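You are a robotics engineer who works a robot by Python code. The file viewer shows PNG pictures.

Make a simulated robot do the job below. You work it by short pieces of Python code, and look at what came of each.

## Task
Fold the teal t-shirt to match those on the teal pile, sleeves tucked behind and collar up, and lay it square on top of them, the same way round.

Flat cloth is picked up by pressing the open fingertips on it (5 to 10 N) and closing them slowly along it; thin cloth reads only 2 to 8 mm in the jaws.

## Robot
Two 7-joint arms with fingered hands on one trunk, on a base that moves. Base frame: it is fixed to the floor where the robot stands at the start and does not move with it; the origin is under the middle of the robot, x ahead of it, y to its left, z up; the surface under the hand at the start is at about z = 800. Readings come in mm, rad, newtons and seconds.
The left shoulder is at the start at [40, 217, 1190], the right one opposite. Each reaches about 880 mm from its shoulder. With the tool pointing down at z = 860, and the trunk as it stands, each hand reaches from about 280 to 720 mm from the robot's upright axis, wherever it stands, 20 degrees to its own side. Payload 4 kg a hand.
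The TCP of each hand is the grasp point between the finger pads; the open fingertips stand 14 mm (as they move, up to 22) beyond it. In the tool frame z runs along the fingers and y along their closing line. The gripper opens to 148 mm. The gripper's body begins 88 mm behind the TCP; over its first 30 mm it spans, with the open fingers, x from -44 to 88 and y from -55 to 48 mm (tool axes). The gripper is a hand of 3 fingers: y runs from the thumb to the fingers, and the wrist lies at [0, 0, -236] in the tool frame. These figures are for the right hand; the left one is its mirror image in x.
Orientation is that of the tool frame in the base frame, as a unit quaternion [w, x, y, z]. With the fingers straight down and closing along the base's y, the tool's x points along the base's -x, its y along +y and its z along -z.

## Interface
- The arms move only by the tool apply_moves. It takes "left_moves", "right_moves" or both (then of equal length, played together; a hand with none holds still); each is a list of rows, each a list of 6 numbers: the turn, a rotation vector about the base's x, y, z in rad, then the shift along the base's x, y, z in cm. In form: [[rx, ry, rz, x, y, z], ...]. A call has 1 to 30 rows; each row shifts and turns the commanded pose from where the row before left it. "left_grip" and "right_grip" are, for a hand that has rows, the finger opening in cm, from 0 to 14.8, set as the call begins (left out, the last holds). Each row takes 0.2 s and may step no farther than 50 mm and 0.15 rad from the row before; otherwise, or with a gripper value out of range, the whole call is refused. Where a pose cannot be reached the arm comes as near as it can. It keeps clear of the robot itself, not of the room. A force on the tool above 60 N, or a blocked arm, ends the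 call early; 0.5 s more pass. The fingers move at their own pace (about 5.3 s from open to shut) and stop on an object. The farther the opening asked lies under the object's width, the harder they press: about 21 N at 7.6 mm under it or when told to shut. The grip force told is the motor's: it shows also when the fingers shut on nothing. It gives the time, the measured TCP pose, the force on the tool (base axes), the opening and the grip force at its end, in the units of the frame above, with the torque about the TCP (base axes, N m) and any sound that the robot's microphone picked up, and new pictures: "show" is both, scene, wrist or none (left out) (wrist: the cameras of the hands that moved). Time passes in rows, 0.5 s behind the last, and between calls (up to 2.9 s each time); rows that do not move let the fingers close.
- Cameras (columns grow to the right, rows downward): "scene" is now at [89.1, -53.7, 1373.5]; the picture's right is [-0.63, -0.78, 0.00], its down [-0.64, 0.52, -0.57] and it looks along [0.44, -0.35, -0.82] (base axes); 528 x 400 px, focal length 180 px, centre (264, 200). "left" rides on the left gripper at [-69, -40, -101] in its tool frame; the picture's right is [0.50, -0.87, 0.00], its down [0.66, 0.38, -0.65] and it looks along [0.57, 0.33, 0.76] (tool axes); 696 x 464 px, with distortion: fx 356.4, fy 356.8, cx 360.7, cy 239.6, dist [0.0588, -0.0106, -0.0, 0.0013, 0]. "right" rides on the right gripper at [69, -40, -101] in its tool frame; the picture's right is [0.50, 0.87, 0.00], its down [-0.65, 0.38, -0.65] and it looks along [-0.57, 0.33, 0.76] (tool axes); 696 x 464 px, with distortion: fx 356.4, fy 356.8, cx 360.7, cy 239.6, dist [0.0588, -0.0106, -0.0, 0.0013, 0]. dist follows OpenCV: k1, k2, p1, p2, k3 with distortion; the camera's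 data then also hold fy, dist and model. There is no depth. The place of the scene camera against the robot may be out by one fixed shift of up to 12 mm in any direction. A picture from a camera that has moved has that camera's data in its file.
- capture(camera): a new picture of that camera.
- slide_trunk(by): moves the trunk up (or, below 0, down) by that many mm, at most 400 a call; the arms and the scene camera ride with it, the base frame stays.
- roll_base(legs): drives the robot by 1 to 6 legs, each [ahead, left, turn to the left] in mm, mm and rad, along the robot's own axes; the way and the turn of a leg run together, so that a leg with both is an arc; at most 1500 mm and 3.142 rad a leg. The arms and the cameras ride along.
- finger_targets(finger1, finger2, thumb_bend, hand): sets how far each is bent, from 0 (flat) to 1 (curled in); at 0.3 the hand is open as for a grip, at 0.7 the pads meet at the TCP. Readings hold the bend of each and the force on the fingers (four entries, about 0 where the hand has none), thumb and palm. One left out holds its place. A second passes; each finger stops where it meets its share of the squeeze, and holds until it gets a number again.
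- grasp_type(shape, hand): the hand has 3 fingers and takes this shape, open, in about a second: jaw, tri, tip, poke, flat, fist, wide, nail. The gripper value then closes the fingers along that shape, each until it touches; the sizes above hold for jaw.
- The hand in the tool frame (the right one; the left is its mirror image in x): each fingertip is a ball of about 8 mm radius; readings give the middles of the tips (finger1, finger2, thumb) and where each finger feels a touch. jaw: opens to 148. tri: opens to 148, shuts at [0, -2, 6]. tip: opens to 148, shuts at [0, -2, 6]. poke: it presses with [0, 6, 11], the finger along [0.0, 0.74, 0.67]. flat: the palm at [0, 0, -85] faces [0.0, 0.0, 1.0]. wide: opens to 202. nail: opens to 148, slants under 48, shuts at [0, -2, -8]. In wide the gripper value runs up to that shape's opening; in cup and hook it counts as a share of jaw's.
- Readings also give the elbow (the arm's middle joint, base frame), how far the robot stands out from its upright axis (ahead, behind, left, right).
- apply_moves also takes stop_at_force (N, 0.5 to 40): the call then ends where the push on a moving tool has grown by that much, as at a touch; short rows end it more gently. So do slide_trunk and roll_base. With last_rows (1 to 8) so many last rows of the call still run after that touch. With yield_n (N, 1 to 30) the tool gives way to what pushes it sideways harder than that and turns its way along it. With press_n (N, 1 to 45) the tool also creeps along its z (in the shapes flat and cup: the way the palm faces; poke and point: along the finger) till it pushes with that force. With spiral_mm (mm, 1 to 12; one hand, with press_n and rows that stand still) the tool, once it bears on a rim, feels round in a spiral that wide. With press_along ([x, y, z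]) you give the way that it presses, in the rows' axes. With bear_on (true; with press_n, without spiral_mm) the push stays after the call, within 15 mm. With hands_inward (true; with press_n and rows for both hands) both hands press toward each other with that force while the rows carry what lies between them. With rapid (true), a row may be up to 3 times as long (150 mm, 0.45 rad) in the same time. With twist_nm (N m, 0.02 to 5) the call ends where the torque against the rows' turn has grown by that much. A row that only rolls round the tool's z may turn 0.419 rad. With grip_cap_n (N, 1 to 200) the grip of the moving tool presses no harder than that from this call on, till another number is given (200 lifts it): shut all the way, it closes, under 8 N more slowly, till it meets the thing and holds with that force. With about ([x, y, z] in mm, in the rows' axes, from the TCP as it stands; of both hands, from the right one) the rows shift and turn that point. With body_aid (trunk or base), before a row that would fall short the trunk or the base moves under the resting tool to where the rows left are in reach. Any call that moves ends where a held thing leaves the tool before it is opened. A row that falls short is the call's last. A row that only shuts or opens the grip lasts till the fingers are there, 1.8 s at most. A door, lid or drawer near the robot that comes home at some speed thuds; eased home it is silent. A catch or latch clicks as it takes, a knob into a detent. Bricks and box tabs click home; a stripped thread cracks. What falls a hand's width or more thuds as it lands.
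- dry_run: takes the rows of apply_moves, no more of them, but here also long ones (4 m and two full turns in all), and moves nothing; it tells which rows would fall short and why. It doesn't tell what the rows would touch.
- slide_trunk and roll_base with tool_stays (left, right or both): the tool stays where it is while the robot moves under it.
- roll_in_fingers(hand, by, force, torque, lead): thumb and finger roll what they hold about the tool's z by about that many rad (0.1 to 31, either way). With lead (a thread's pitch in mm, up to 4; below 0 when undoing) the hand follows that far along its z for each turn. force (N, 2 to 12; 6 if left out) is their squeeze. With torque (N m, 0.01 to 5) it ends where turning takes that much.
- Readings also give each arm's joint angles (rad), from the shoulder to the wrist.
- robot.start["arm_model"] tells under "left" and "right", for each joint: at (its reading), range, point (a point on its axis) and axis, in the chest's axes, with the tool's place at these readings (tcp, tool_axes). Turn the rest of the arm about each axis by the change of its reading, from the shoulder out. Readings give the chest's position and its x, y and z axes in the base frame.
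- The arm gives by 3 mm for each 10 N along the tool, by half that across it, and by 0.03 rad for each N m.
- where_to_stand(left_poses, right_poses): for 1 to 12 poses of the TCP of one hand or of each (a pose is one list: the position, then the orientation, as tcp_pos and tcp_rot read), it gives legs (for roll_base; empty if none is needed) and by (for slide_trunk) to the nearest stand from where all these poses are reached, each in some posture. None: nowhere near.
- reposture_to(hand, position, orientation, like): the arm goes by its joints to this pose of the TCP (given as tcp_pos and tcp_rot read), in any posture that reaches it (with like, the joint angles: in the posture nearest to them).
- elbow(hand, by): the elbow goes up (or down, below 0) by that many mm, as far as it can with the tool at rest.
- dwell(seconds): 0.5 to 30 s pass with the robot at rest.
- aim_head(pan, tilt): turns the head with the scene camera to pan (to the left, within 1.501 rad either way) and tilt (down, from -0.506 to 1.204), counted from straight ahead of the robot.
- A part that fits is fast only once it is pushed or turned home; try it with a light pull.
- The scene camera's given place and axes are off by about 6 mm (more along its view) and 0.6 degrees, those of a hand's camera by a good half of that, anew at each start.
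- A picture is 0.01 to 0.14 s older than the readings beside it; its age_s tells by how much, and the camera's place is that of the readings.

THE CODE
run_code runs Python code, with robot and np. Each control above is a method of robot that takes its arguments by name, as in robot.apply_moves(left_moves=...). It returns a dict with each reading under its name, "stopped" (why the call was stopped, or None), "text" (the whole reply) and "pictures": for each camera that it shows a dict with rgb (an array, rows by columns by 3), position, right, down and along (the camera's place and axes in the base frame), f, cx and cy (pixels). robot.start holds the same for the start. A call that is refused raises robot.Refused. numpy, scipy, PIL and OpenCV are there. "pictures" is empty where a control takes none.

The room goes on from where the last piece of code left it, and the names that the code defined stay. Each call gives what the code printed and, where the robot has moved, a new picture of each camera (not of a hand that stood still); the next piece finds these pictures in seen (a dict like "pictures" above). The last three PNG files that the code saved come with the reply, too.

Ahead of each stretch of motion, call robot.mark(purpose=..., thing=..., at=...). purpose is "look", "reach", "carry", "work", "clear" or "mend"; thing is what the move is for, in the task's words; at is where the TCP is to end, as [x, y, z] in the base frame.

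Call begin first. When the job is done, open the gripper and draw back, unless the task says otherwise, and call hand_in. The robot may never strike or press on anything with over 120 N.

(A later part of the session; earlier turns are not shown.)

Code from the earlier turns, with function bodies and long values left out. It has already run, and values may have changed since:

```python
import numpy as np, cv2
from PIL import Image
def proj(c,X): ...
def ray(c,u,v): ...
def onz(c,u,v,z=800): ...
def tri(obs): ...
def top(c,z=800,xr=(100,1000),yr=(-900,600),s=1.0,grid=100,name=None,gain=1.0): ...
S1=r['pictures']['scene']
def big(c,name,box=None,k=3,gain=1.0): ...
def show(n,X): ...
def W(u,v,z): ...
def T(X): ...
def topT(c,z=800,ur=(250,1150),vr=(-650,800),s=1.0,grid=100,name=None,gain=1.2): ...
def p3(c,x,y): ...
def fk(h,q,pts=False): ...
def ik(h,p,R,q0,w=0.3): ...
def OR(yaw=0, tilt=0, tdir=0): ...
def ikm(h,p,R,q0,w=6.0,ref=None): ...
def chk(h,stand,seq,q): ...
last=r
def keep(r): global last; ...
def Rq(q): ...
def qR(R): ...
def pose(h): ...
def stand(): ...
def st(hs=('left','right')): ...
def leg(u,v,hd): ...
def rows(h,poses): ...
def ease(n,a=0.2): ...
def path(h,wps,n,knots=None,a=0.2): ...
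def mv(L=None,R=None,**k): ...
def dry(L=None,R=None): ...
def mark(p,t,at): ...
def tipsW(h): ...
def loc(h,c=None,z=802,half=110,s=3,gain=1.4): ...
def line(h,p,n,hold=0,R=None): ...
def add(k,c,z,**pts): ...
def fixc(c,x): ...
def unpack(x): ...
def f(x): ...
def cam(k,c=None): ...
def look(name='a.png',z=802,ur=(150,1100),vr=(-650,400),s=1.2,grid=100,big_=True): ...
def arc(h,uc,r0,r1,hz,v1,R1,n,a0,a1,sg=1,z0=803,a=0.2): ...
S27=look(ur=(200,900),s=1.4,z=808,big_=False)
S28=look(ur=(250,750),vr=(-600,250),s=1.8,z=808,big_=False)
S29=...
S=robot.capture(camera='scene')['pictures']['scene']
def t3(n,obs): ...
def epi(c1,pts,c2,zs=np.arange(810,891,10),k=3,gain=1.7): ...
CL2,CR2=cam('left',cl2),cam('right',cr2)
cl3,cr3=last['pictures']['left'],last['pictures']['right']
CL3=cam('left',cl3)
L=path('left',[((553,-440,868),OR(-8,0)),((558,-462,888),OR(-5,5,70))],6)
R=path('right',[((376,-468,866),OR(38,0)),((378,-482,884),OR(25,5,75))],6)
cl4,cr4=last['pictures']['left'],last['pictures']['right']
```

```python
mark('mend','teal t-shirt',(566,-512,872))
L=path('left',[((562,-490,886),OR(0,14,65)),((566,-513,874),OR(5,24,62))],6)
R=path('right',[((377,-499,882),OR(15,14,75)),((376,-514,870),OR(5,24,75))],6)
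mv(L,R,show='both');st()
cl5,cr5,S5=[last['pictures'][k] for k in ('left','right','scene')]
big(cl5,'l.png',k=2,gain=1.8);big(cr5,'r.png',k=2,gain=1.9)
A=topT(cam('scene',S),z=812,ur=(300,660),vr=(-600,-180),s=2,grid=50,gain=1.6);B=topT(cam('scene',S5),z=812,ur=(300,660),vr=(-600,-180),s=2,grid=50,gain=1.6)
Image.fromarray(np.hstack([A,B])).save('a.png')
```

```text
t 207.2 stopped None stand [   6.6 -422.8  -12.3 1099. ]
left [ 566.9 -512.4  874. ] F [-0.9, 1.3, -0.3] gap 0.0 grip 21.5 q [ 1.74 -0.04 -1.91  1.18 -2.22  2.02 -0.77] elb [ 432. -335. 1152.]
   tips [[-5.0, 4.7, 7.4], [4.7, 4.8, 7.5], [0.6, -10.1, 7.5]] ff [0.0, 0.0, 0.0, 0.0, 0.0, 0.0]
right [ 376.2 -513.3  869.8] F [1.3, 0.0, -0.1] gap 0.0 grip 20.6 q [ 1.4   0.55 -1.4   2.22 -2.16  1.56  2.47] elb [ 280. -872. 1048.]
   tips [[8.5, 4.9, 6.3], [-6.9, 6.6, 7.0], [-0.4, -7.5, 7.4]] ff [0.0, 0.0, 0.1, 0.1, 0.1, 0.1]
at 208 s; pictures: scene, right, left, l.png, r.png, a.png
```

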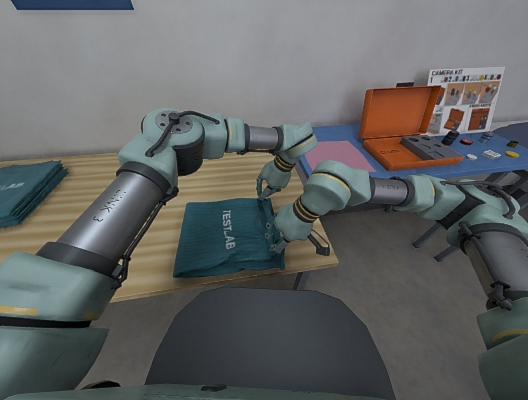

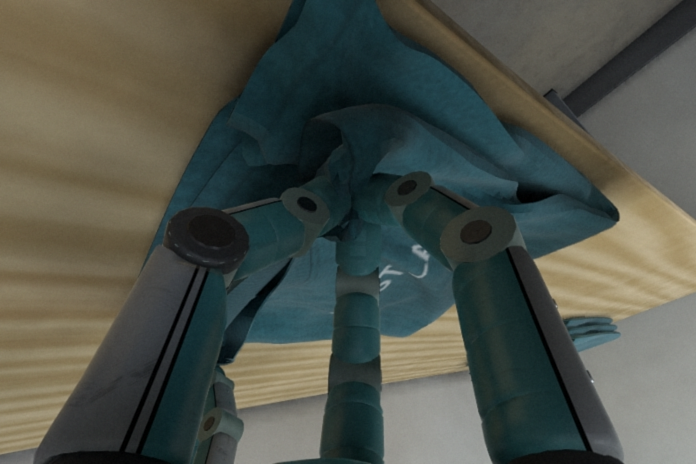

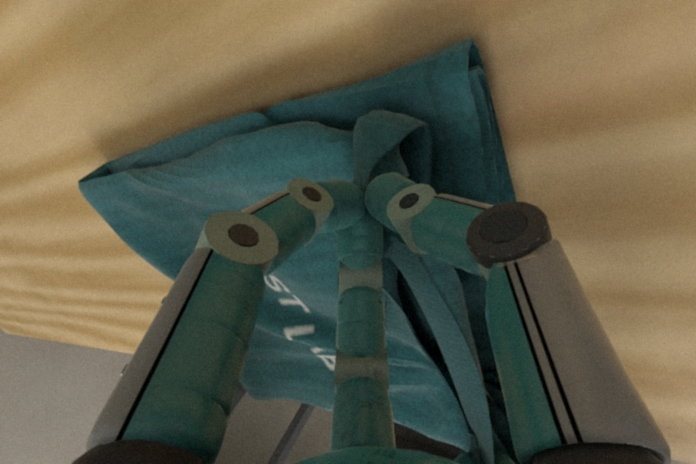

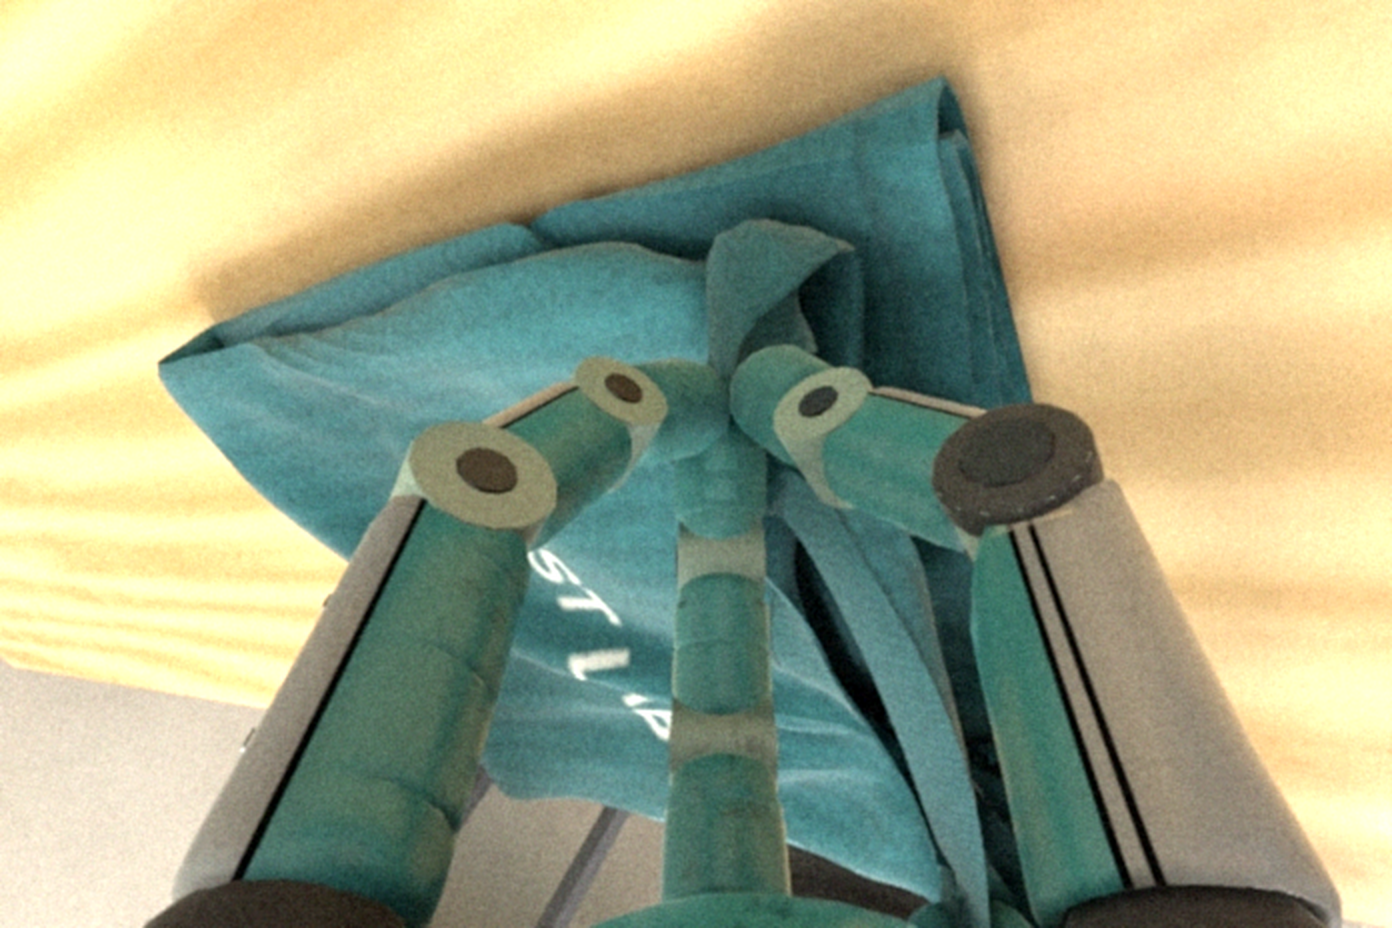

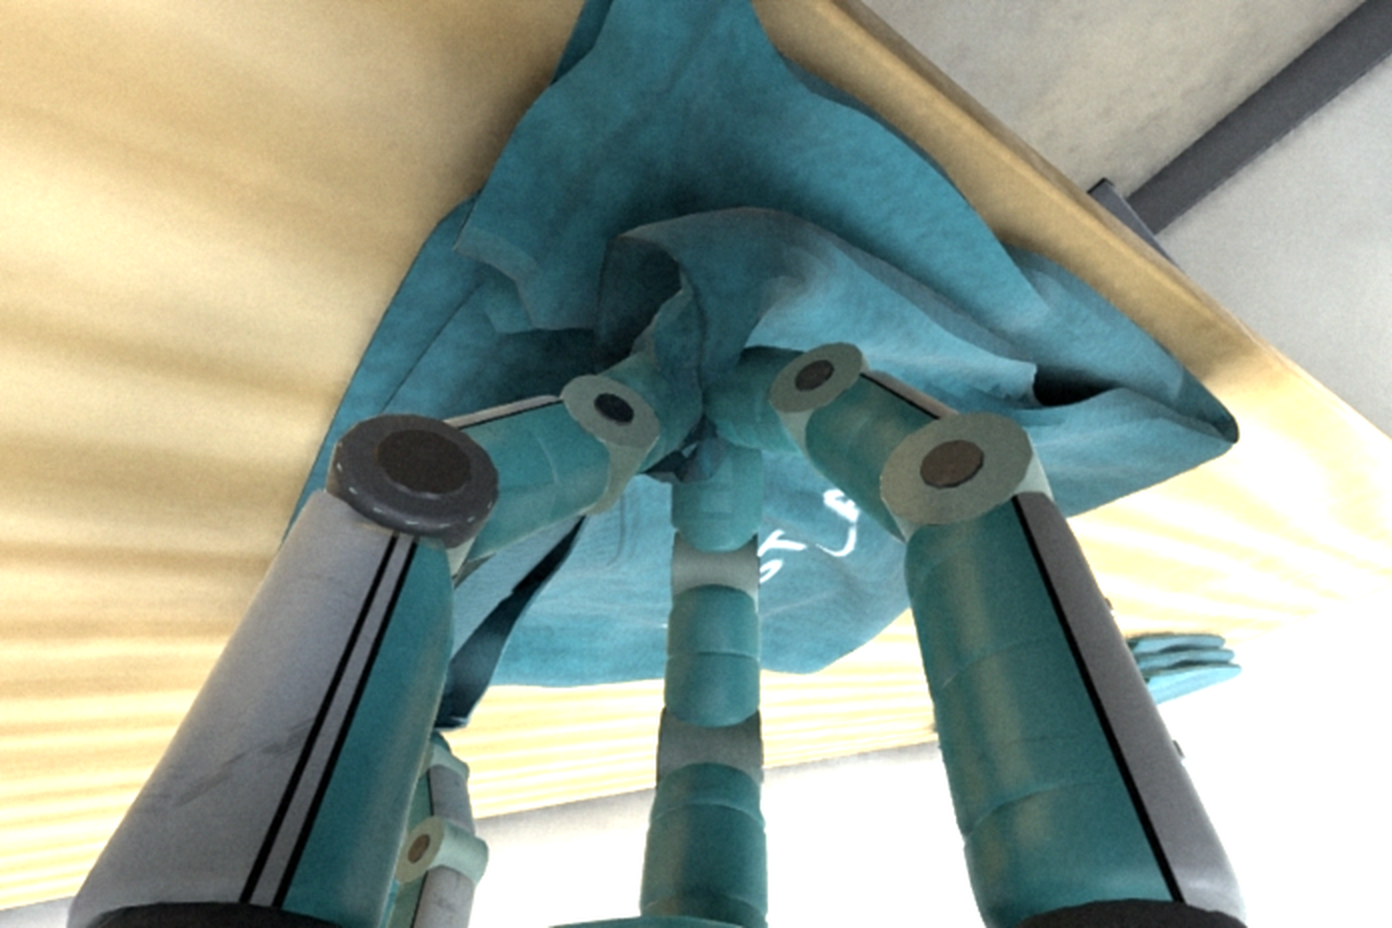

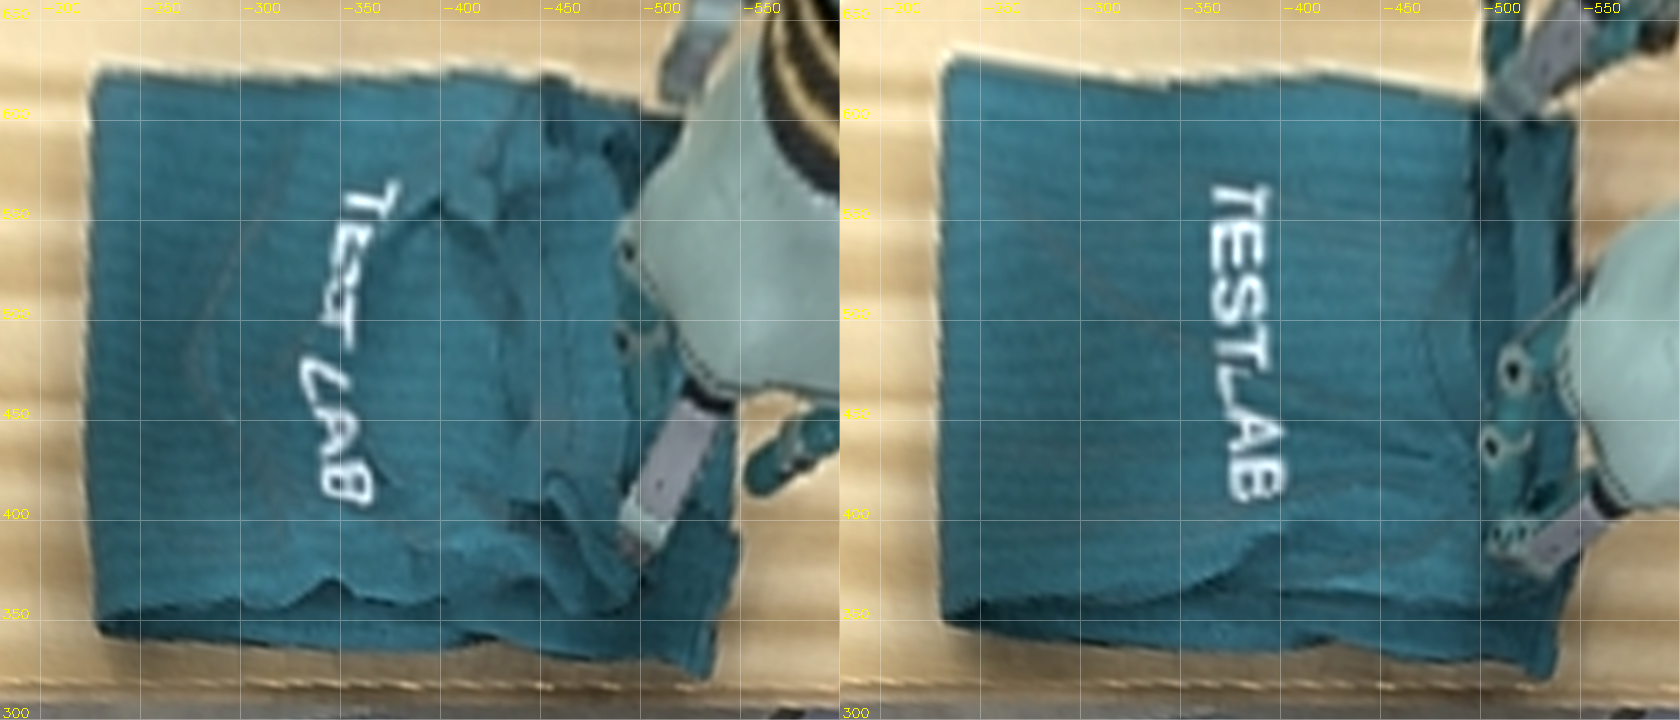

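```python
pics={k:v for k,v in globals().items() if isinstance(v,dict) and 'rgb' in v}
for k,v in pics.items():
    q=proj(v,W(790,478,846));print(k,v['rgb'].shape[:2],np.round(T(v['position'])),np.round(q))
```

```text
v (464, 696) [ 518.   83. 1135.] [nan nan]
S1 (400, 528) [ 102.   62. 1393.] [279. 172.]
S0 (400, 528) [ 101.  -26. 1374.] [ 73. 181.]
R0 (464, 696) [ 383. -328. 1155.] [480. 445.]
L0 (464, 696) [ 518.   83. 1135.] [nan nan]
c (400, 528) [ 123. -444. 1297.] [ -4. 185.]
S2 (400, 528) [  47. -271. 1388.] [128. 164.]
R1 (464, 696) [ 205. -696. 1155.] [643. 485.]
L1 (464, 696) [ 449. -339. 1134.] [nan nan]
R2 (464, 696) [ 420. -537.  937.] [800. 600.]
L2 (464, 696) [440. -62. 938.] [nan nan]
S3 (400, 528) [  48. -269. 1387.] [128. 163.]
S4 (400, 528) [  46. -269. 1388.] [129. 164.]
S5 (400, 528) [ 122. -444. 1298.] [ -3. 185.]
S6 (400, 528) [  49. -269. 1388.] [128. 163.]
cs (400, 528) [  48. -271. 1400.] [128. 167.]
cl (464, 696) [ 647. -530. 1004.] [nan nan]
cr (464, 696) [ 306. -562.  999.] [650. 466.]
S7 (400, 528) [  49. -269. 1390.] [128. 164.]
S8 (400, 528) [  49. -269. 1390.] [128. 164.]
S9 (400, 528) [  49. -269. 1390.] [128. 164.]
S10 (400, 528) [  49. -269. 1390.] [128. 164.]
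S11 (400, 528) [  48. -268. 1390.] [128. 164.]
S12 (400, 528) [  48. -268. 1390.] [128. 164.]
S13 (400, 528) [  47. -268. 1390.] [129. 164.]
S14 (400, 528) [  47. -268. 1384.] [128. 163.]
cl2 (464, 696) [ 575. -531.  985.] [113. 560.]
cr2 (464, 696) [ 361. -541.  981.] [290. 577.]
S15 (400, 528) [  48. -269. 1384.] [128. 163.]
S16 (400, 528) [  48. -269. 1384.] [128. 163.]
cr3 (464, 696) [ 355. -540.  947.] [285. 600.]
cA (464, 696) [ 608. -516.  916.] [nan nan]
cr4 (464, 696) [ 330. -557.  978.] [447. 519.]
S17 (400, 528) [  48. -269. 1388.] [128. 164.]
S18 (400, 528) [  46. -269. 1387.] [128. 163.]
S19 (400, 528) [  48. -269. 1388.] [128. 164.]
S20 (400, 528) [  48. -269. 1388.] [128. 164.]
S21 (400, 528) [ 200. -261. 1301.] [ 97. 168.]
S22 (400, 528) [ 201. -260. 1301.] [ 97. 168.]
S23 (400, 528) [ 128. -260. 1301.] [109. 158.]
S24 (400, 528) [ 128. -260. 1301.] [109. 158.]
S25 (400, 528) [ 129. -260. 1301.] [109. 158.]
S26 (400, 528) [ 129. -260. 1301.] [109. 158.]
S27 (400, 528) [ 129. -260. 1299.] [109. 158.]
S28 (400, 528) [ 128.    8. 1299.] [124. 174.]
S29 (400, 528) [ 120. -403. 1298.] [ 11. 183.]
S30 (400, 528) [ 122. -444. 1298.] [ -3. 185.]
S31 (400, 528) [ 123. -444. 1297.] [ -4. 185.]
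S (400, 528) [ 123. -444. 1297.] [ -4. 185.]
CL (464, 696) [ 648. -529. 1005.] [nan nan]
CR (464, 696) [ 303. -562. 1000.] [646. 464.]
CS (400, 528) [ 121. -446. 1307.] [ -4. 188.]
CL2 (464, 696) [ 576. -531.  987.] [111. 559.]
CR2 (464, 696) [ 359. -542.  982.] [289. 577.]
cl3 (464, 696) [ 608. -480.  952.] [nan nan]
CL3 (464, 696) [ 609. -480.  954.] [nan nan]
cl4 (464, 696) [ 620. -517.  986.] [nan nan]
cl5 (464, 696) [ 620. -583.  968.] [-215.  164.]
cr5 (464, 696) [ 302. -593.  937.] [546. 356.]
at 208 s; pictures: none, as the robot has not moved
```

```python
A=topT(cam('scene',S1),z=846,ur=(590,1010),vr=(300,660),s=2,grid=50,gain=1.6)
B=topT(cam('scene',S28),z=846,ur=(590,1010),vr=(300,660),s=2,grid=50,gain=1.6)
Image.fromarray(np.hstack([A,B])).save('a.png')
o=[topT(cam('scene',c),z=806,ur=(300,660),vr=(-620,260),s=1.5,grid=50,gain=1.6) for c in (S27,S28,S29)]
Image.fromarray(np.vstack(o)).save('b.png')
```

```text
at 208 s; pictures: a.png, b.png
```

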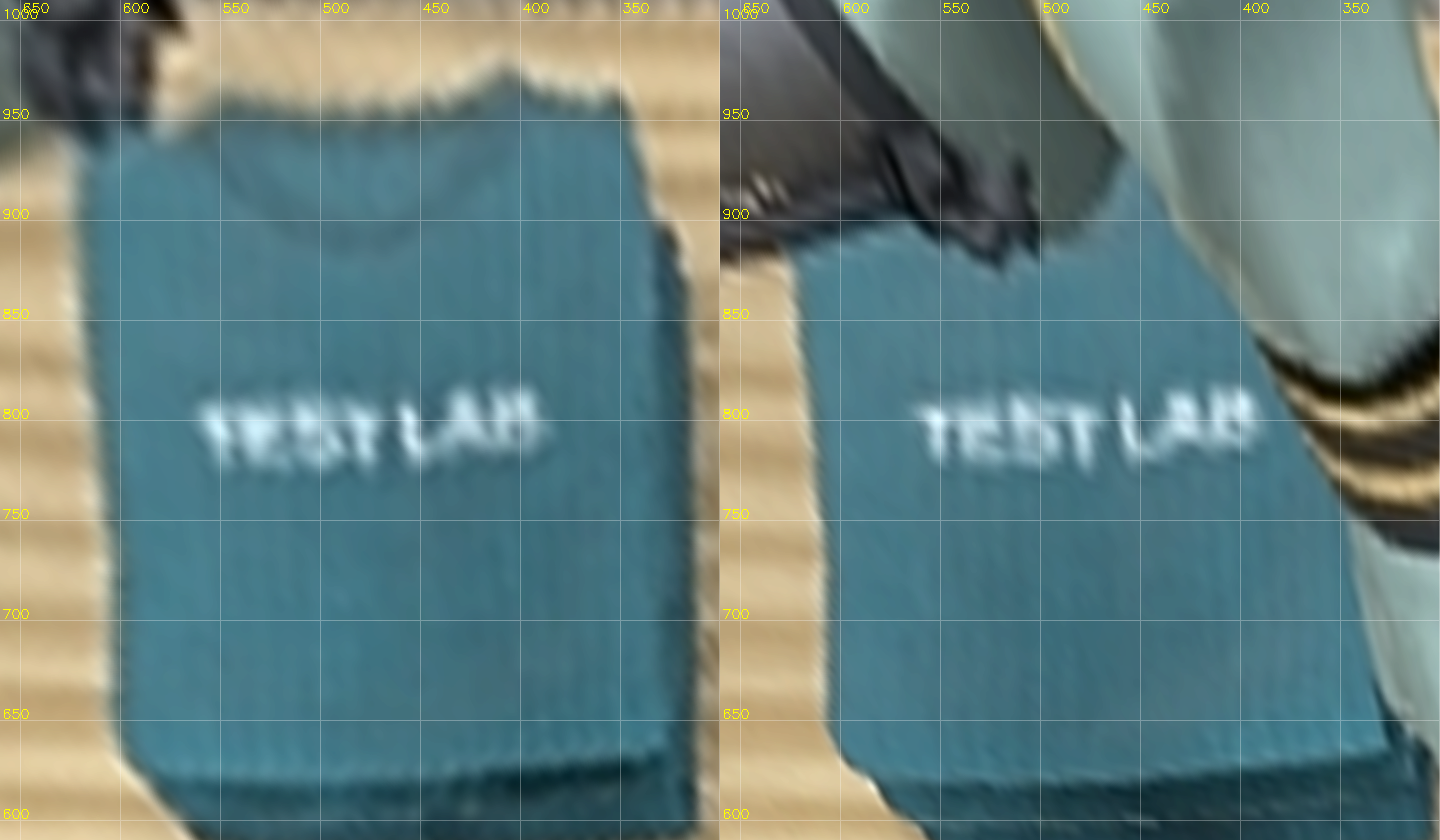

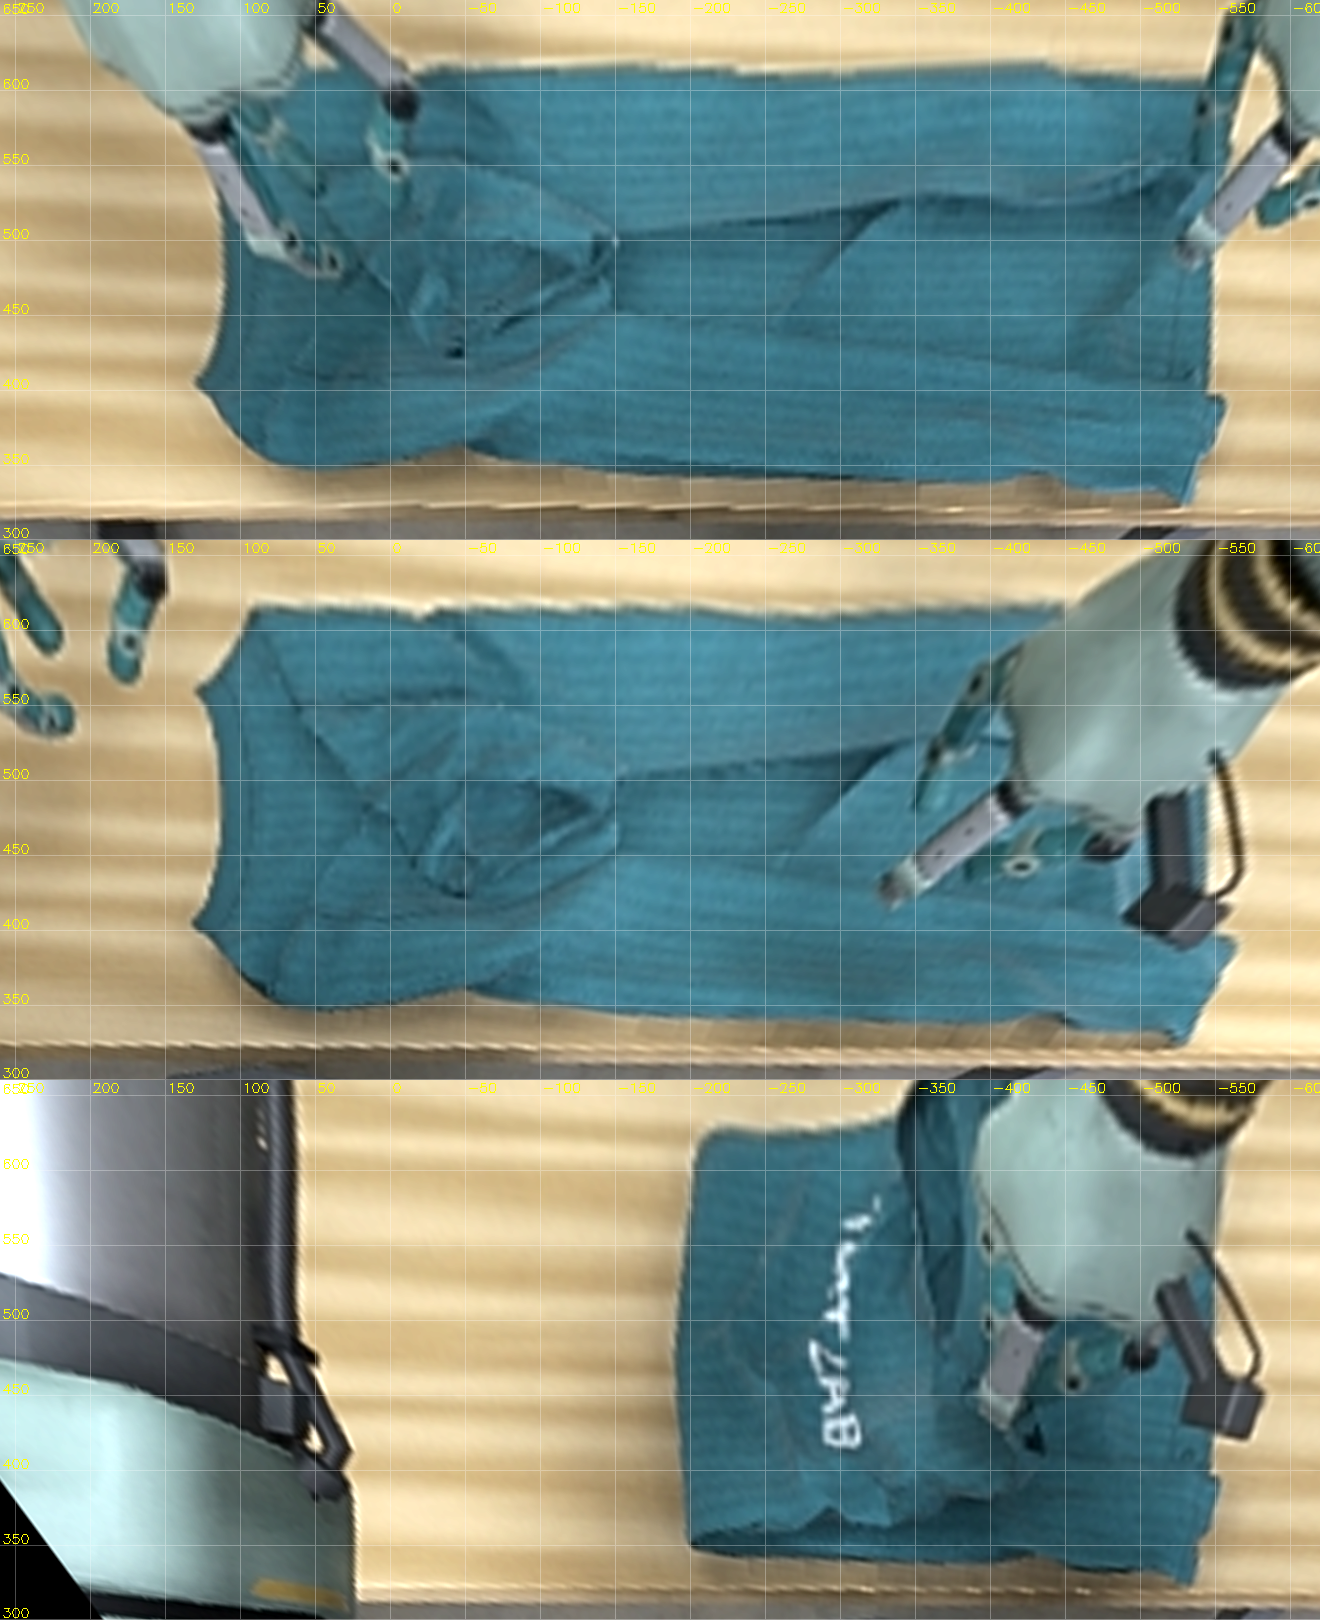

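```python
Ll=path('left',[((566,-519,850),OR(7,36,62)),((566,-520,829),OR(8,44,62))],7)
Rl=path('right',[((377,-520,848),OR(0,36,78)),((377,-521,829),OR(-3,44,78))],7)
L2_=Ll+[((566,-545,831),OR(8,44,60)),((566,-565,838),OR(6,40,58)),((570,-565,870),OR(-5,25,55))]
R2_=Rl+[((377,-545,831),OR(-3,44,78)),((377,-565,838),OR(0,40,78)),((375,-565,870),OR(15,25,78))]
dry(L2_,R2_)
```

```text
every row is in reach
left fingertips at the last pose, as now bent (base frame): [[394.0, -699.0, 866.0], [385.0, -695.0, 864.0], [385.0, -711.0, 860.0]]
right fingertips at the last pose, as now bent (base frame): [[191.0, -640.0, 863.0], [206.0, -639.0, 867.0], [200.0, -653.0, 860.0]]
at 210 s; pictures: scene
```

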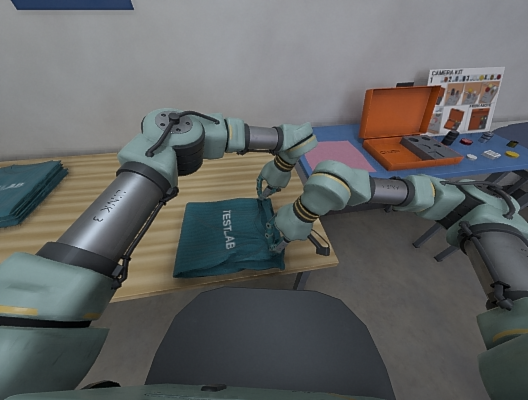

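```python
mark('mend','teal t-shirt',(566,-520,829))
mv(Ll,Rl,show='both');st()
cl6,cr6,S6b=[last['pictures'][k] for k in ('left','right','scene')]
big(cl6,'l.png',k=2,gain=1.8);big(cr6,'r.png',k=2,gain=1.9)
big(S6b,'s.png',box=(160,170,320,290),k=8,gain=1.7)
```

```text
t 211.6 stopped None stand [   6.6 -422.9  -12.3 1099.1]
left [ 565.5 -520.5  829.8] F [-1.5, 2.2, 1.8] gap 0.0 grip 21.1 q [ 1.65 -0.31 -2.19  0.93 -2.32  2.13 -0.77] elb [ 394. -422. 1110.]
   tips [[-5.0, 4.7, 7.4], [4.7, 4.8, 7.5], [0.6, -10.1, 7.5]] ff [0.1, 0.0, 0.0, 0.1, 0.1, 0.0]
right [ 376.4 -521.9  829.9] F [0.8, -1.0, 4.0] gap 0.0 grip 20.9 q [ 1.05  0.75 -1.26  2.2  -2.06  1.17  2.41] elb [ 200. -919.  966.]
   tips [[8.5, 4.9, 6.3], [-5.8, 8.2, 6.6], [-0.4, -7.5, 7.4]] ff [0.0, 0.1, 0.0, 0.0, 0.1, 0.0]
at 212 s; pictures: scene, right, left, l.png, r.png, s.png
```

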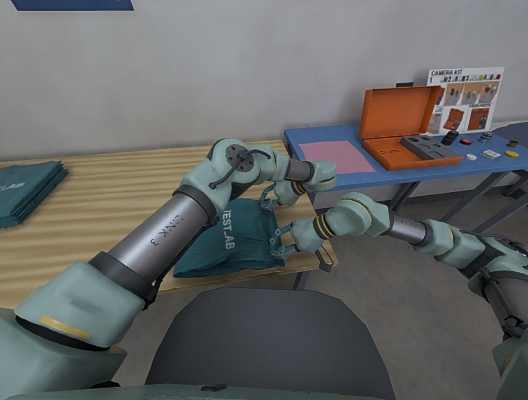

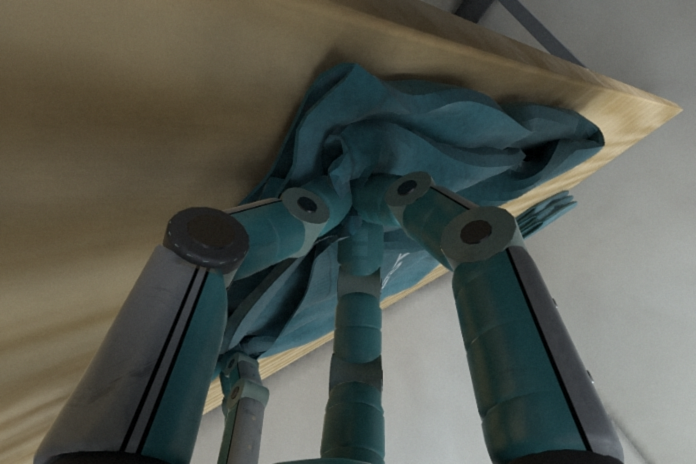

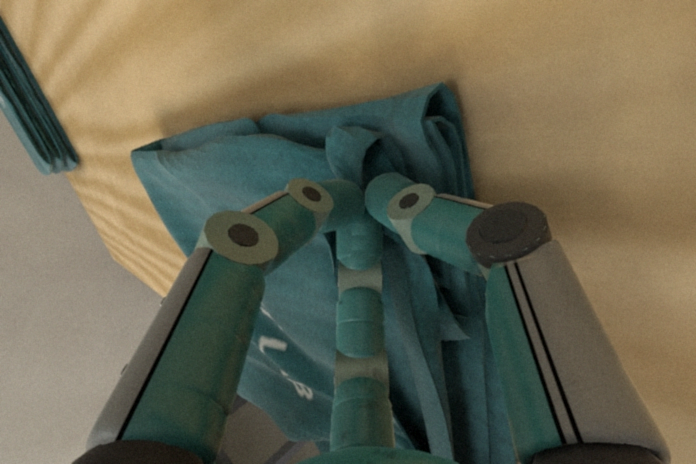

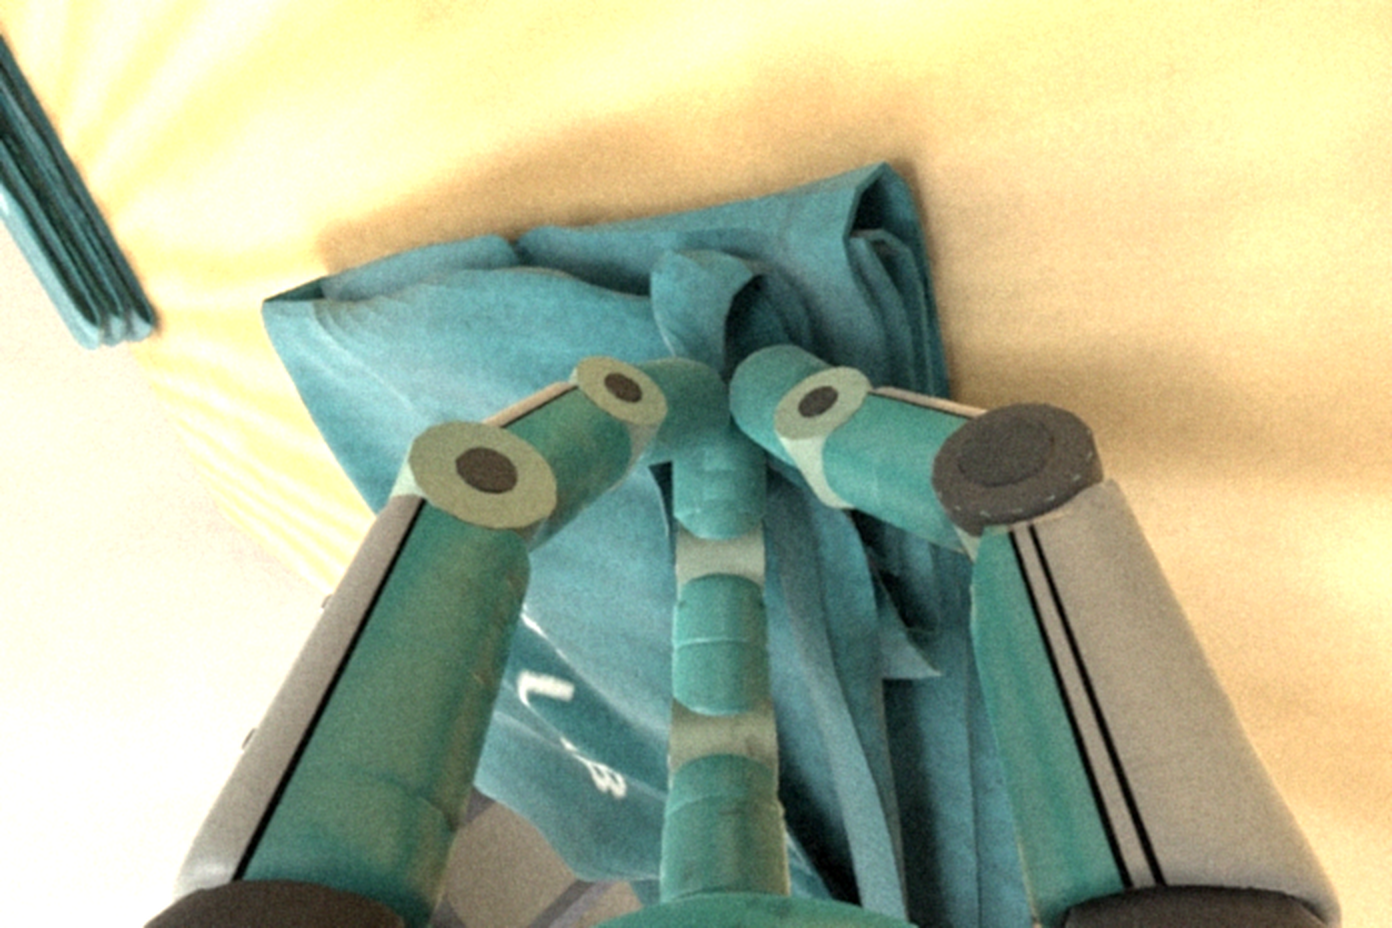

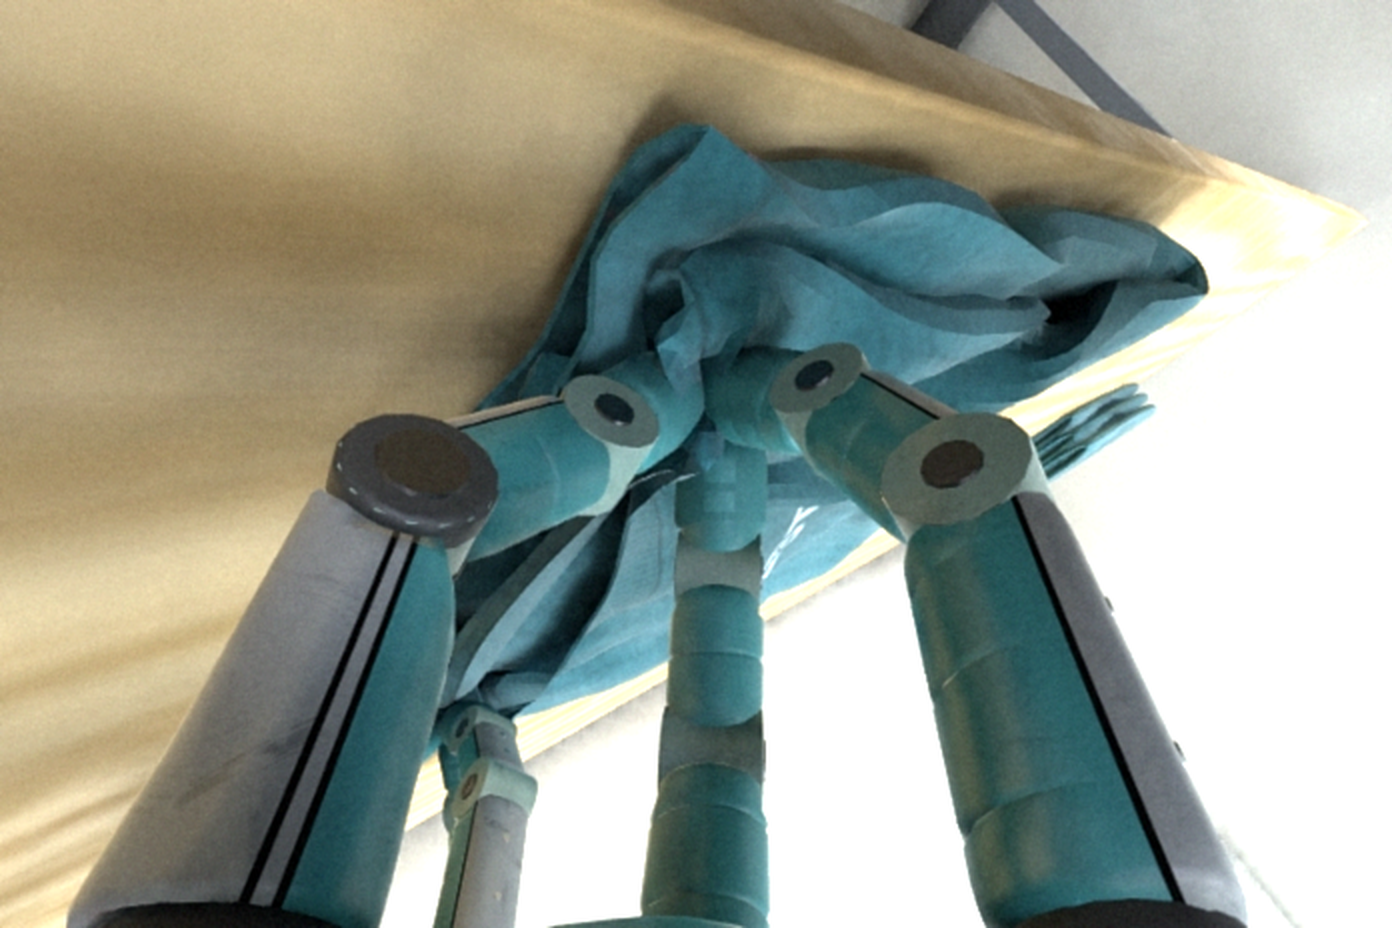

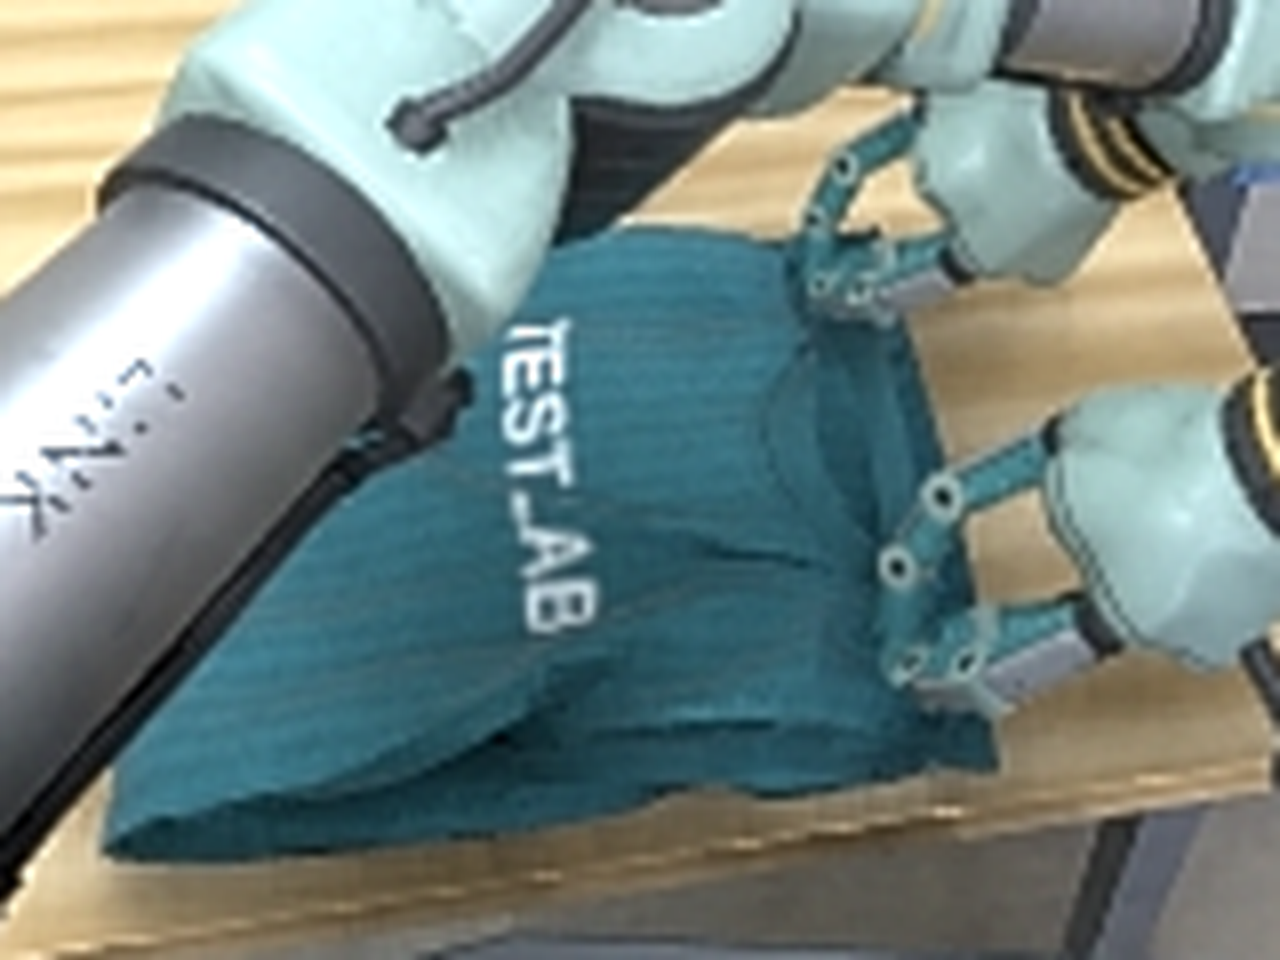

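```python
mark('clear','teal t-shirt',(566,-560,845))
L=line('left',(566,-523,836),3,hold=2)
R=line('right',(377,-524,837),3,hold=2)
mv(L,R,left_grip=2.4,right_grip=2.4)
L=path('left',[((567,-545,838),OR(8,43,60)),((568,-564,846),OR(5,38,58)),((573,-562,872),OR(-12,25,55)),((580,-530,897),OR(-45,10,55)),((584,-500,897),OR(-75,0))],20,knots=[0,2.5,5,9,15,20],a=0.12)
R=path('right',[((376,-546,839),OR(-3,43,78)),((375,-565,847),OR(0,38,78)),((371,-563,872),OR(15,25,78)),((364,-530,897),OR(46,10,78)),((360,-500,897),OR(75,0))],20,knots=[0,2.5,5,9,15,20],a=0.12)
for h,P in (('left',L),('right',R)):
    r=np.array(rows(h,P));print(np.linalg.norm(r[:,:3],axis=1).max(),np.linalg.norm(r[:,3:],axis=1).max())
dry(L,R);st()
```

```text
0.12205627790998212 1.0569102732810698
0.11840187096330623 1.063793292787714
every row is in reach
left fingertips at the last pose, as now bent (base frame): [[427.0, -661.0, 891.0], [427.0, -629.0, 891.0], [399.0, -644.0, 891.0]]
right fingertips at the last pose, as now bent (base frame): [[192.0, -587.0, 894.0], [204.0, -567.0, 895.0], [216.0, -589.0, 894.0]]
t 213.9 stopped None stand [   6.6 -422.8  -12.3 1099. ]
left [ 566.3 -522.9  834.7] F [-0.5, 1.4, -0.4] gap 21.8 grip 0.1 q [ 1.66 -0.32 -2.19  0.92 -2.31  2.13 -0.78] elb [ 393. -424. 1113.]
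   tips [[-13.8, 7.0, 4.9], [12.5, 6.8, 4.0], [0.7, -17.5, 4.7]] ff [0.1, 0.1, 0.1, 0.0, 0.0, 0.0]
right [ 377.4 -523.5  835.4] F [0.2, 0.0, 0.7] gap 21.4 grip 2.3 q [ 1.06  0.75 -1.25  2.2  -2.05  1.18  2.41] elb [ 201. -920.  968.]
   tips [[10.0, 6.3, 2.7], [-10.3, 6.8, 3.0], [-0.1, -15.2, 4.1]] ff [0.0, 0.0, 0.1, 0.0, 0.0, 0.1]
at 214 s; pictures: scene, right, left
```

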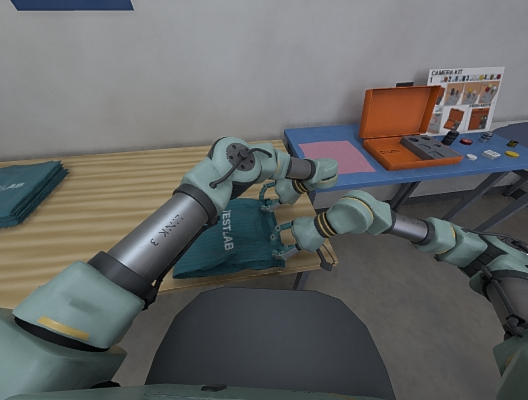

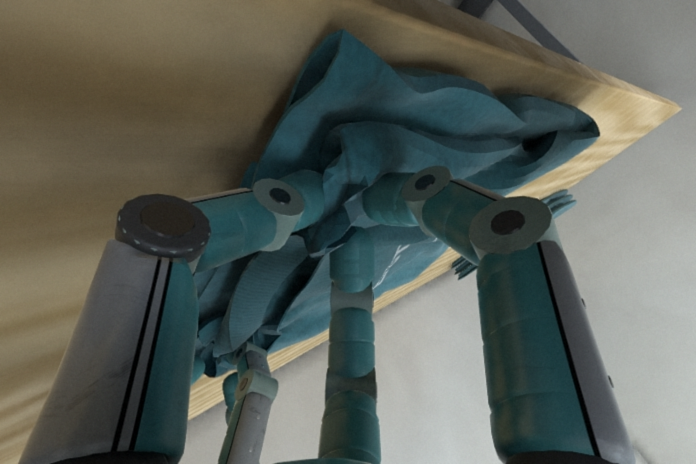

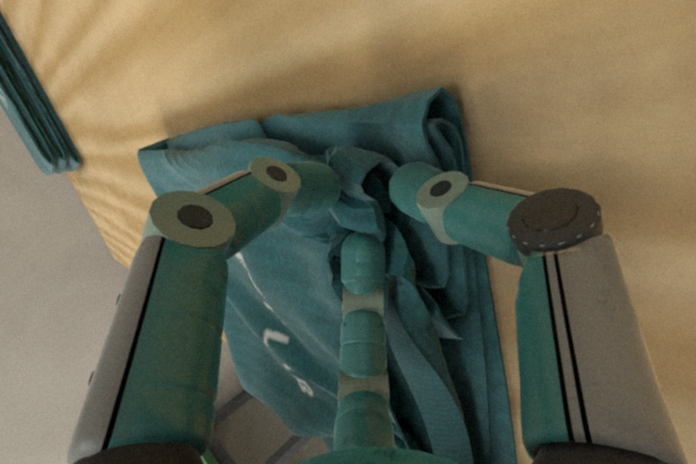

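```python
L=path('left',[((567,-545,842),OR(8,43,60)),((568,-565,852),OR(5,38,58)),((573,-564,876),OR(-12,25,55)),((580,-530,900),OR(-45,10,55)),((584,-500,900),OR(-75,0))],20,knots=[0,3,5.5,9,15,20],a=0.12)
R=path('right',[((376,-546,843),OR(-3,43,78)),((375,-566,853),OR(0,38,78)),((371,-565,876),OR(15,25,78)),((364,-530,900),OR(46,10,78)),((360,-500,900),OR(75,0))],20,knots=[0,3,5.5,9,15,20],a=0.12)
mv(L,R,left_grip=4.0,right_grip=4.0,show='both');st()
cl7,cr7,S7b=[last['pictures'][k] for k in ('left','right','scene')]
big(cl7,'l.png',k=2,gain=1.8);big(cr7,'r.png',k=2,gain=1.9)
big(S7b,'s.png',box=(160,170,320,290),k=8,gain=1.7)
```

```text
t 219.6 stopped None stand [   6.6 -422.8  -12.3 1098.7]
left [ 583.8 -499.4  900.6] F [0.3, 0.0, 0.0] gap 38.7 grip 0.1 q [ 1.77  0.19 -1.81  1.21 -1.87  1.75 -2.22] elb [ 448. -253. 1164.]
   tips [[-23.6, 13.8, 6.0], [23.7, 14.1, 5.3], [0.1, -27.9, 5.9]] ff [0.0, 0.1, 0.0, 0.1, 0.0, 0.1]
right [ 359.6 -499.1  900.8] F [0.1, -0.6, 0.0] gap 38.6 grip 0.0 q [ 1.76  0.25 -1.64  2.08 -1.97  1.76  1.32] elb [ 334. -776. 1165.]
   tips [[24.1, 13.5, 6.3], [-24.1, 13.9, 6.1], [0.2, -27.8, 6.2]] ff [0.0, 0.0, 0.0, 0.1, 0.0, 0.0]
at 220 s; pictures: scene, right, left, l.png, r.png, s.png
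```

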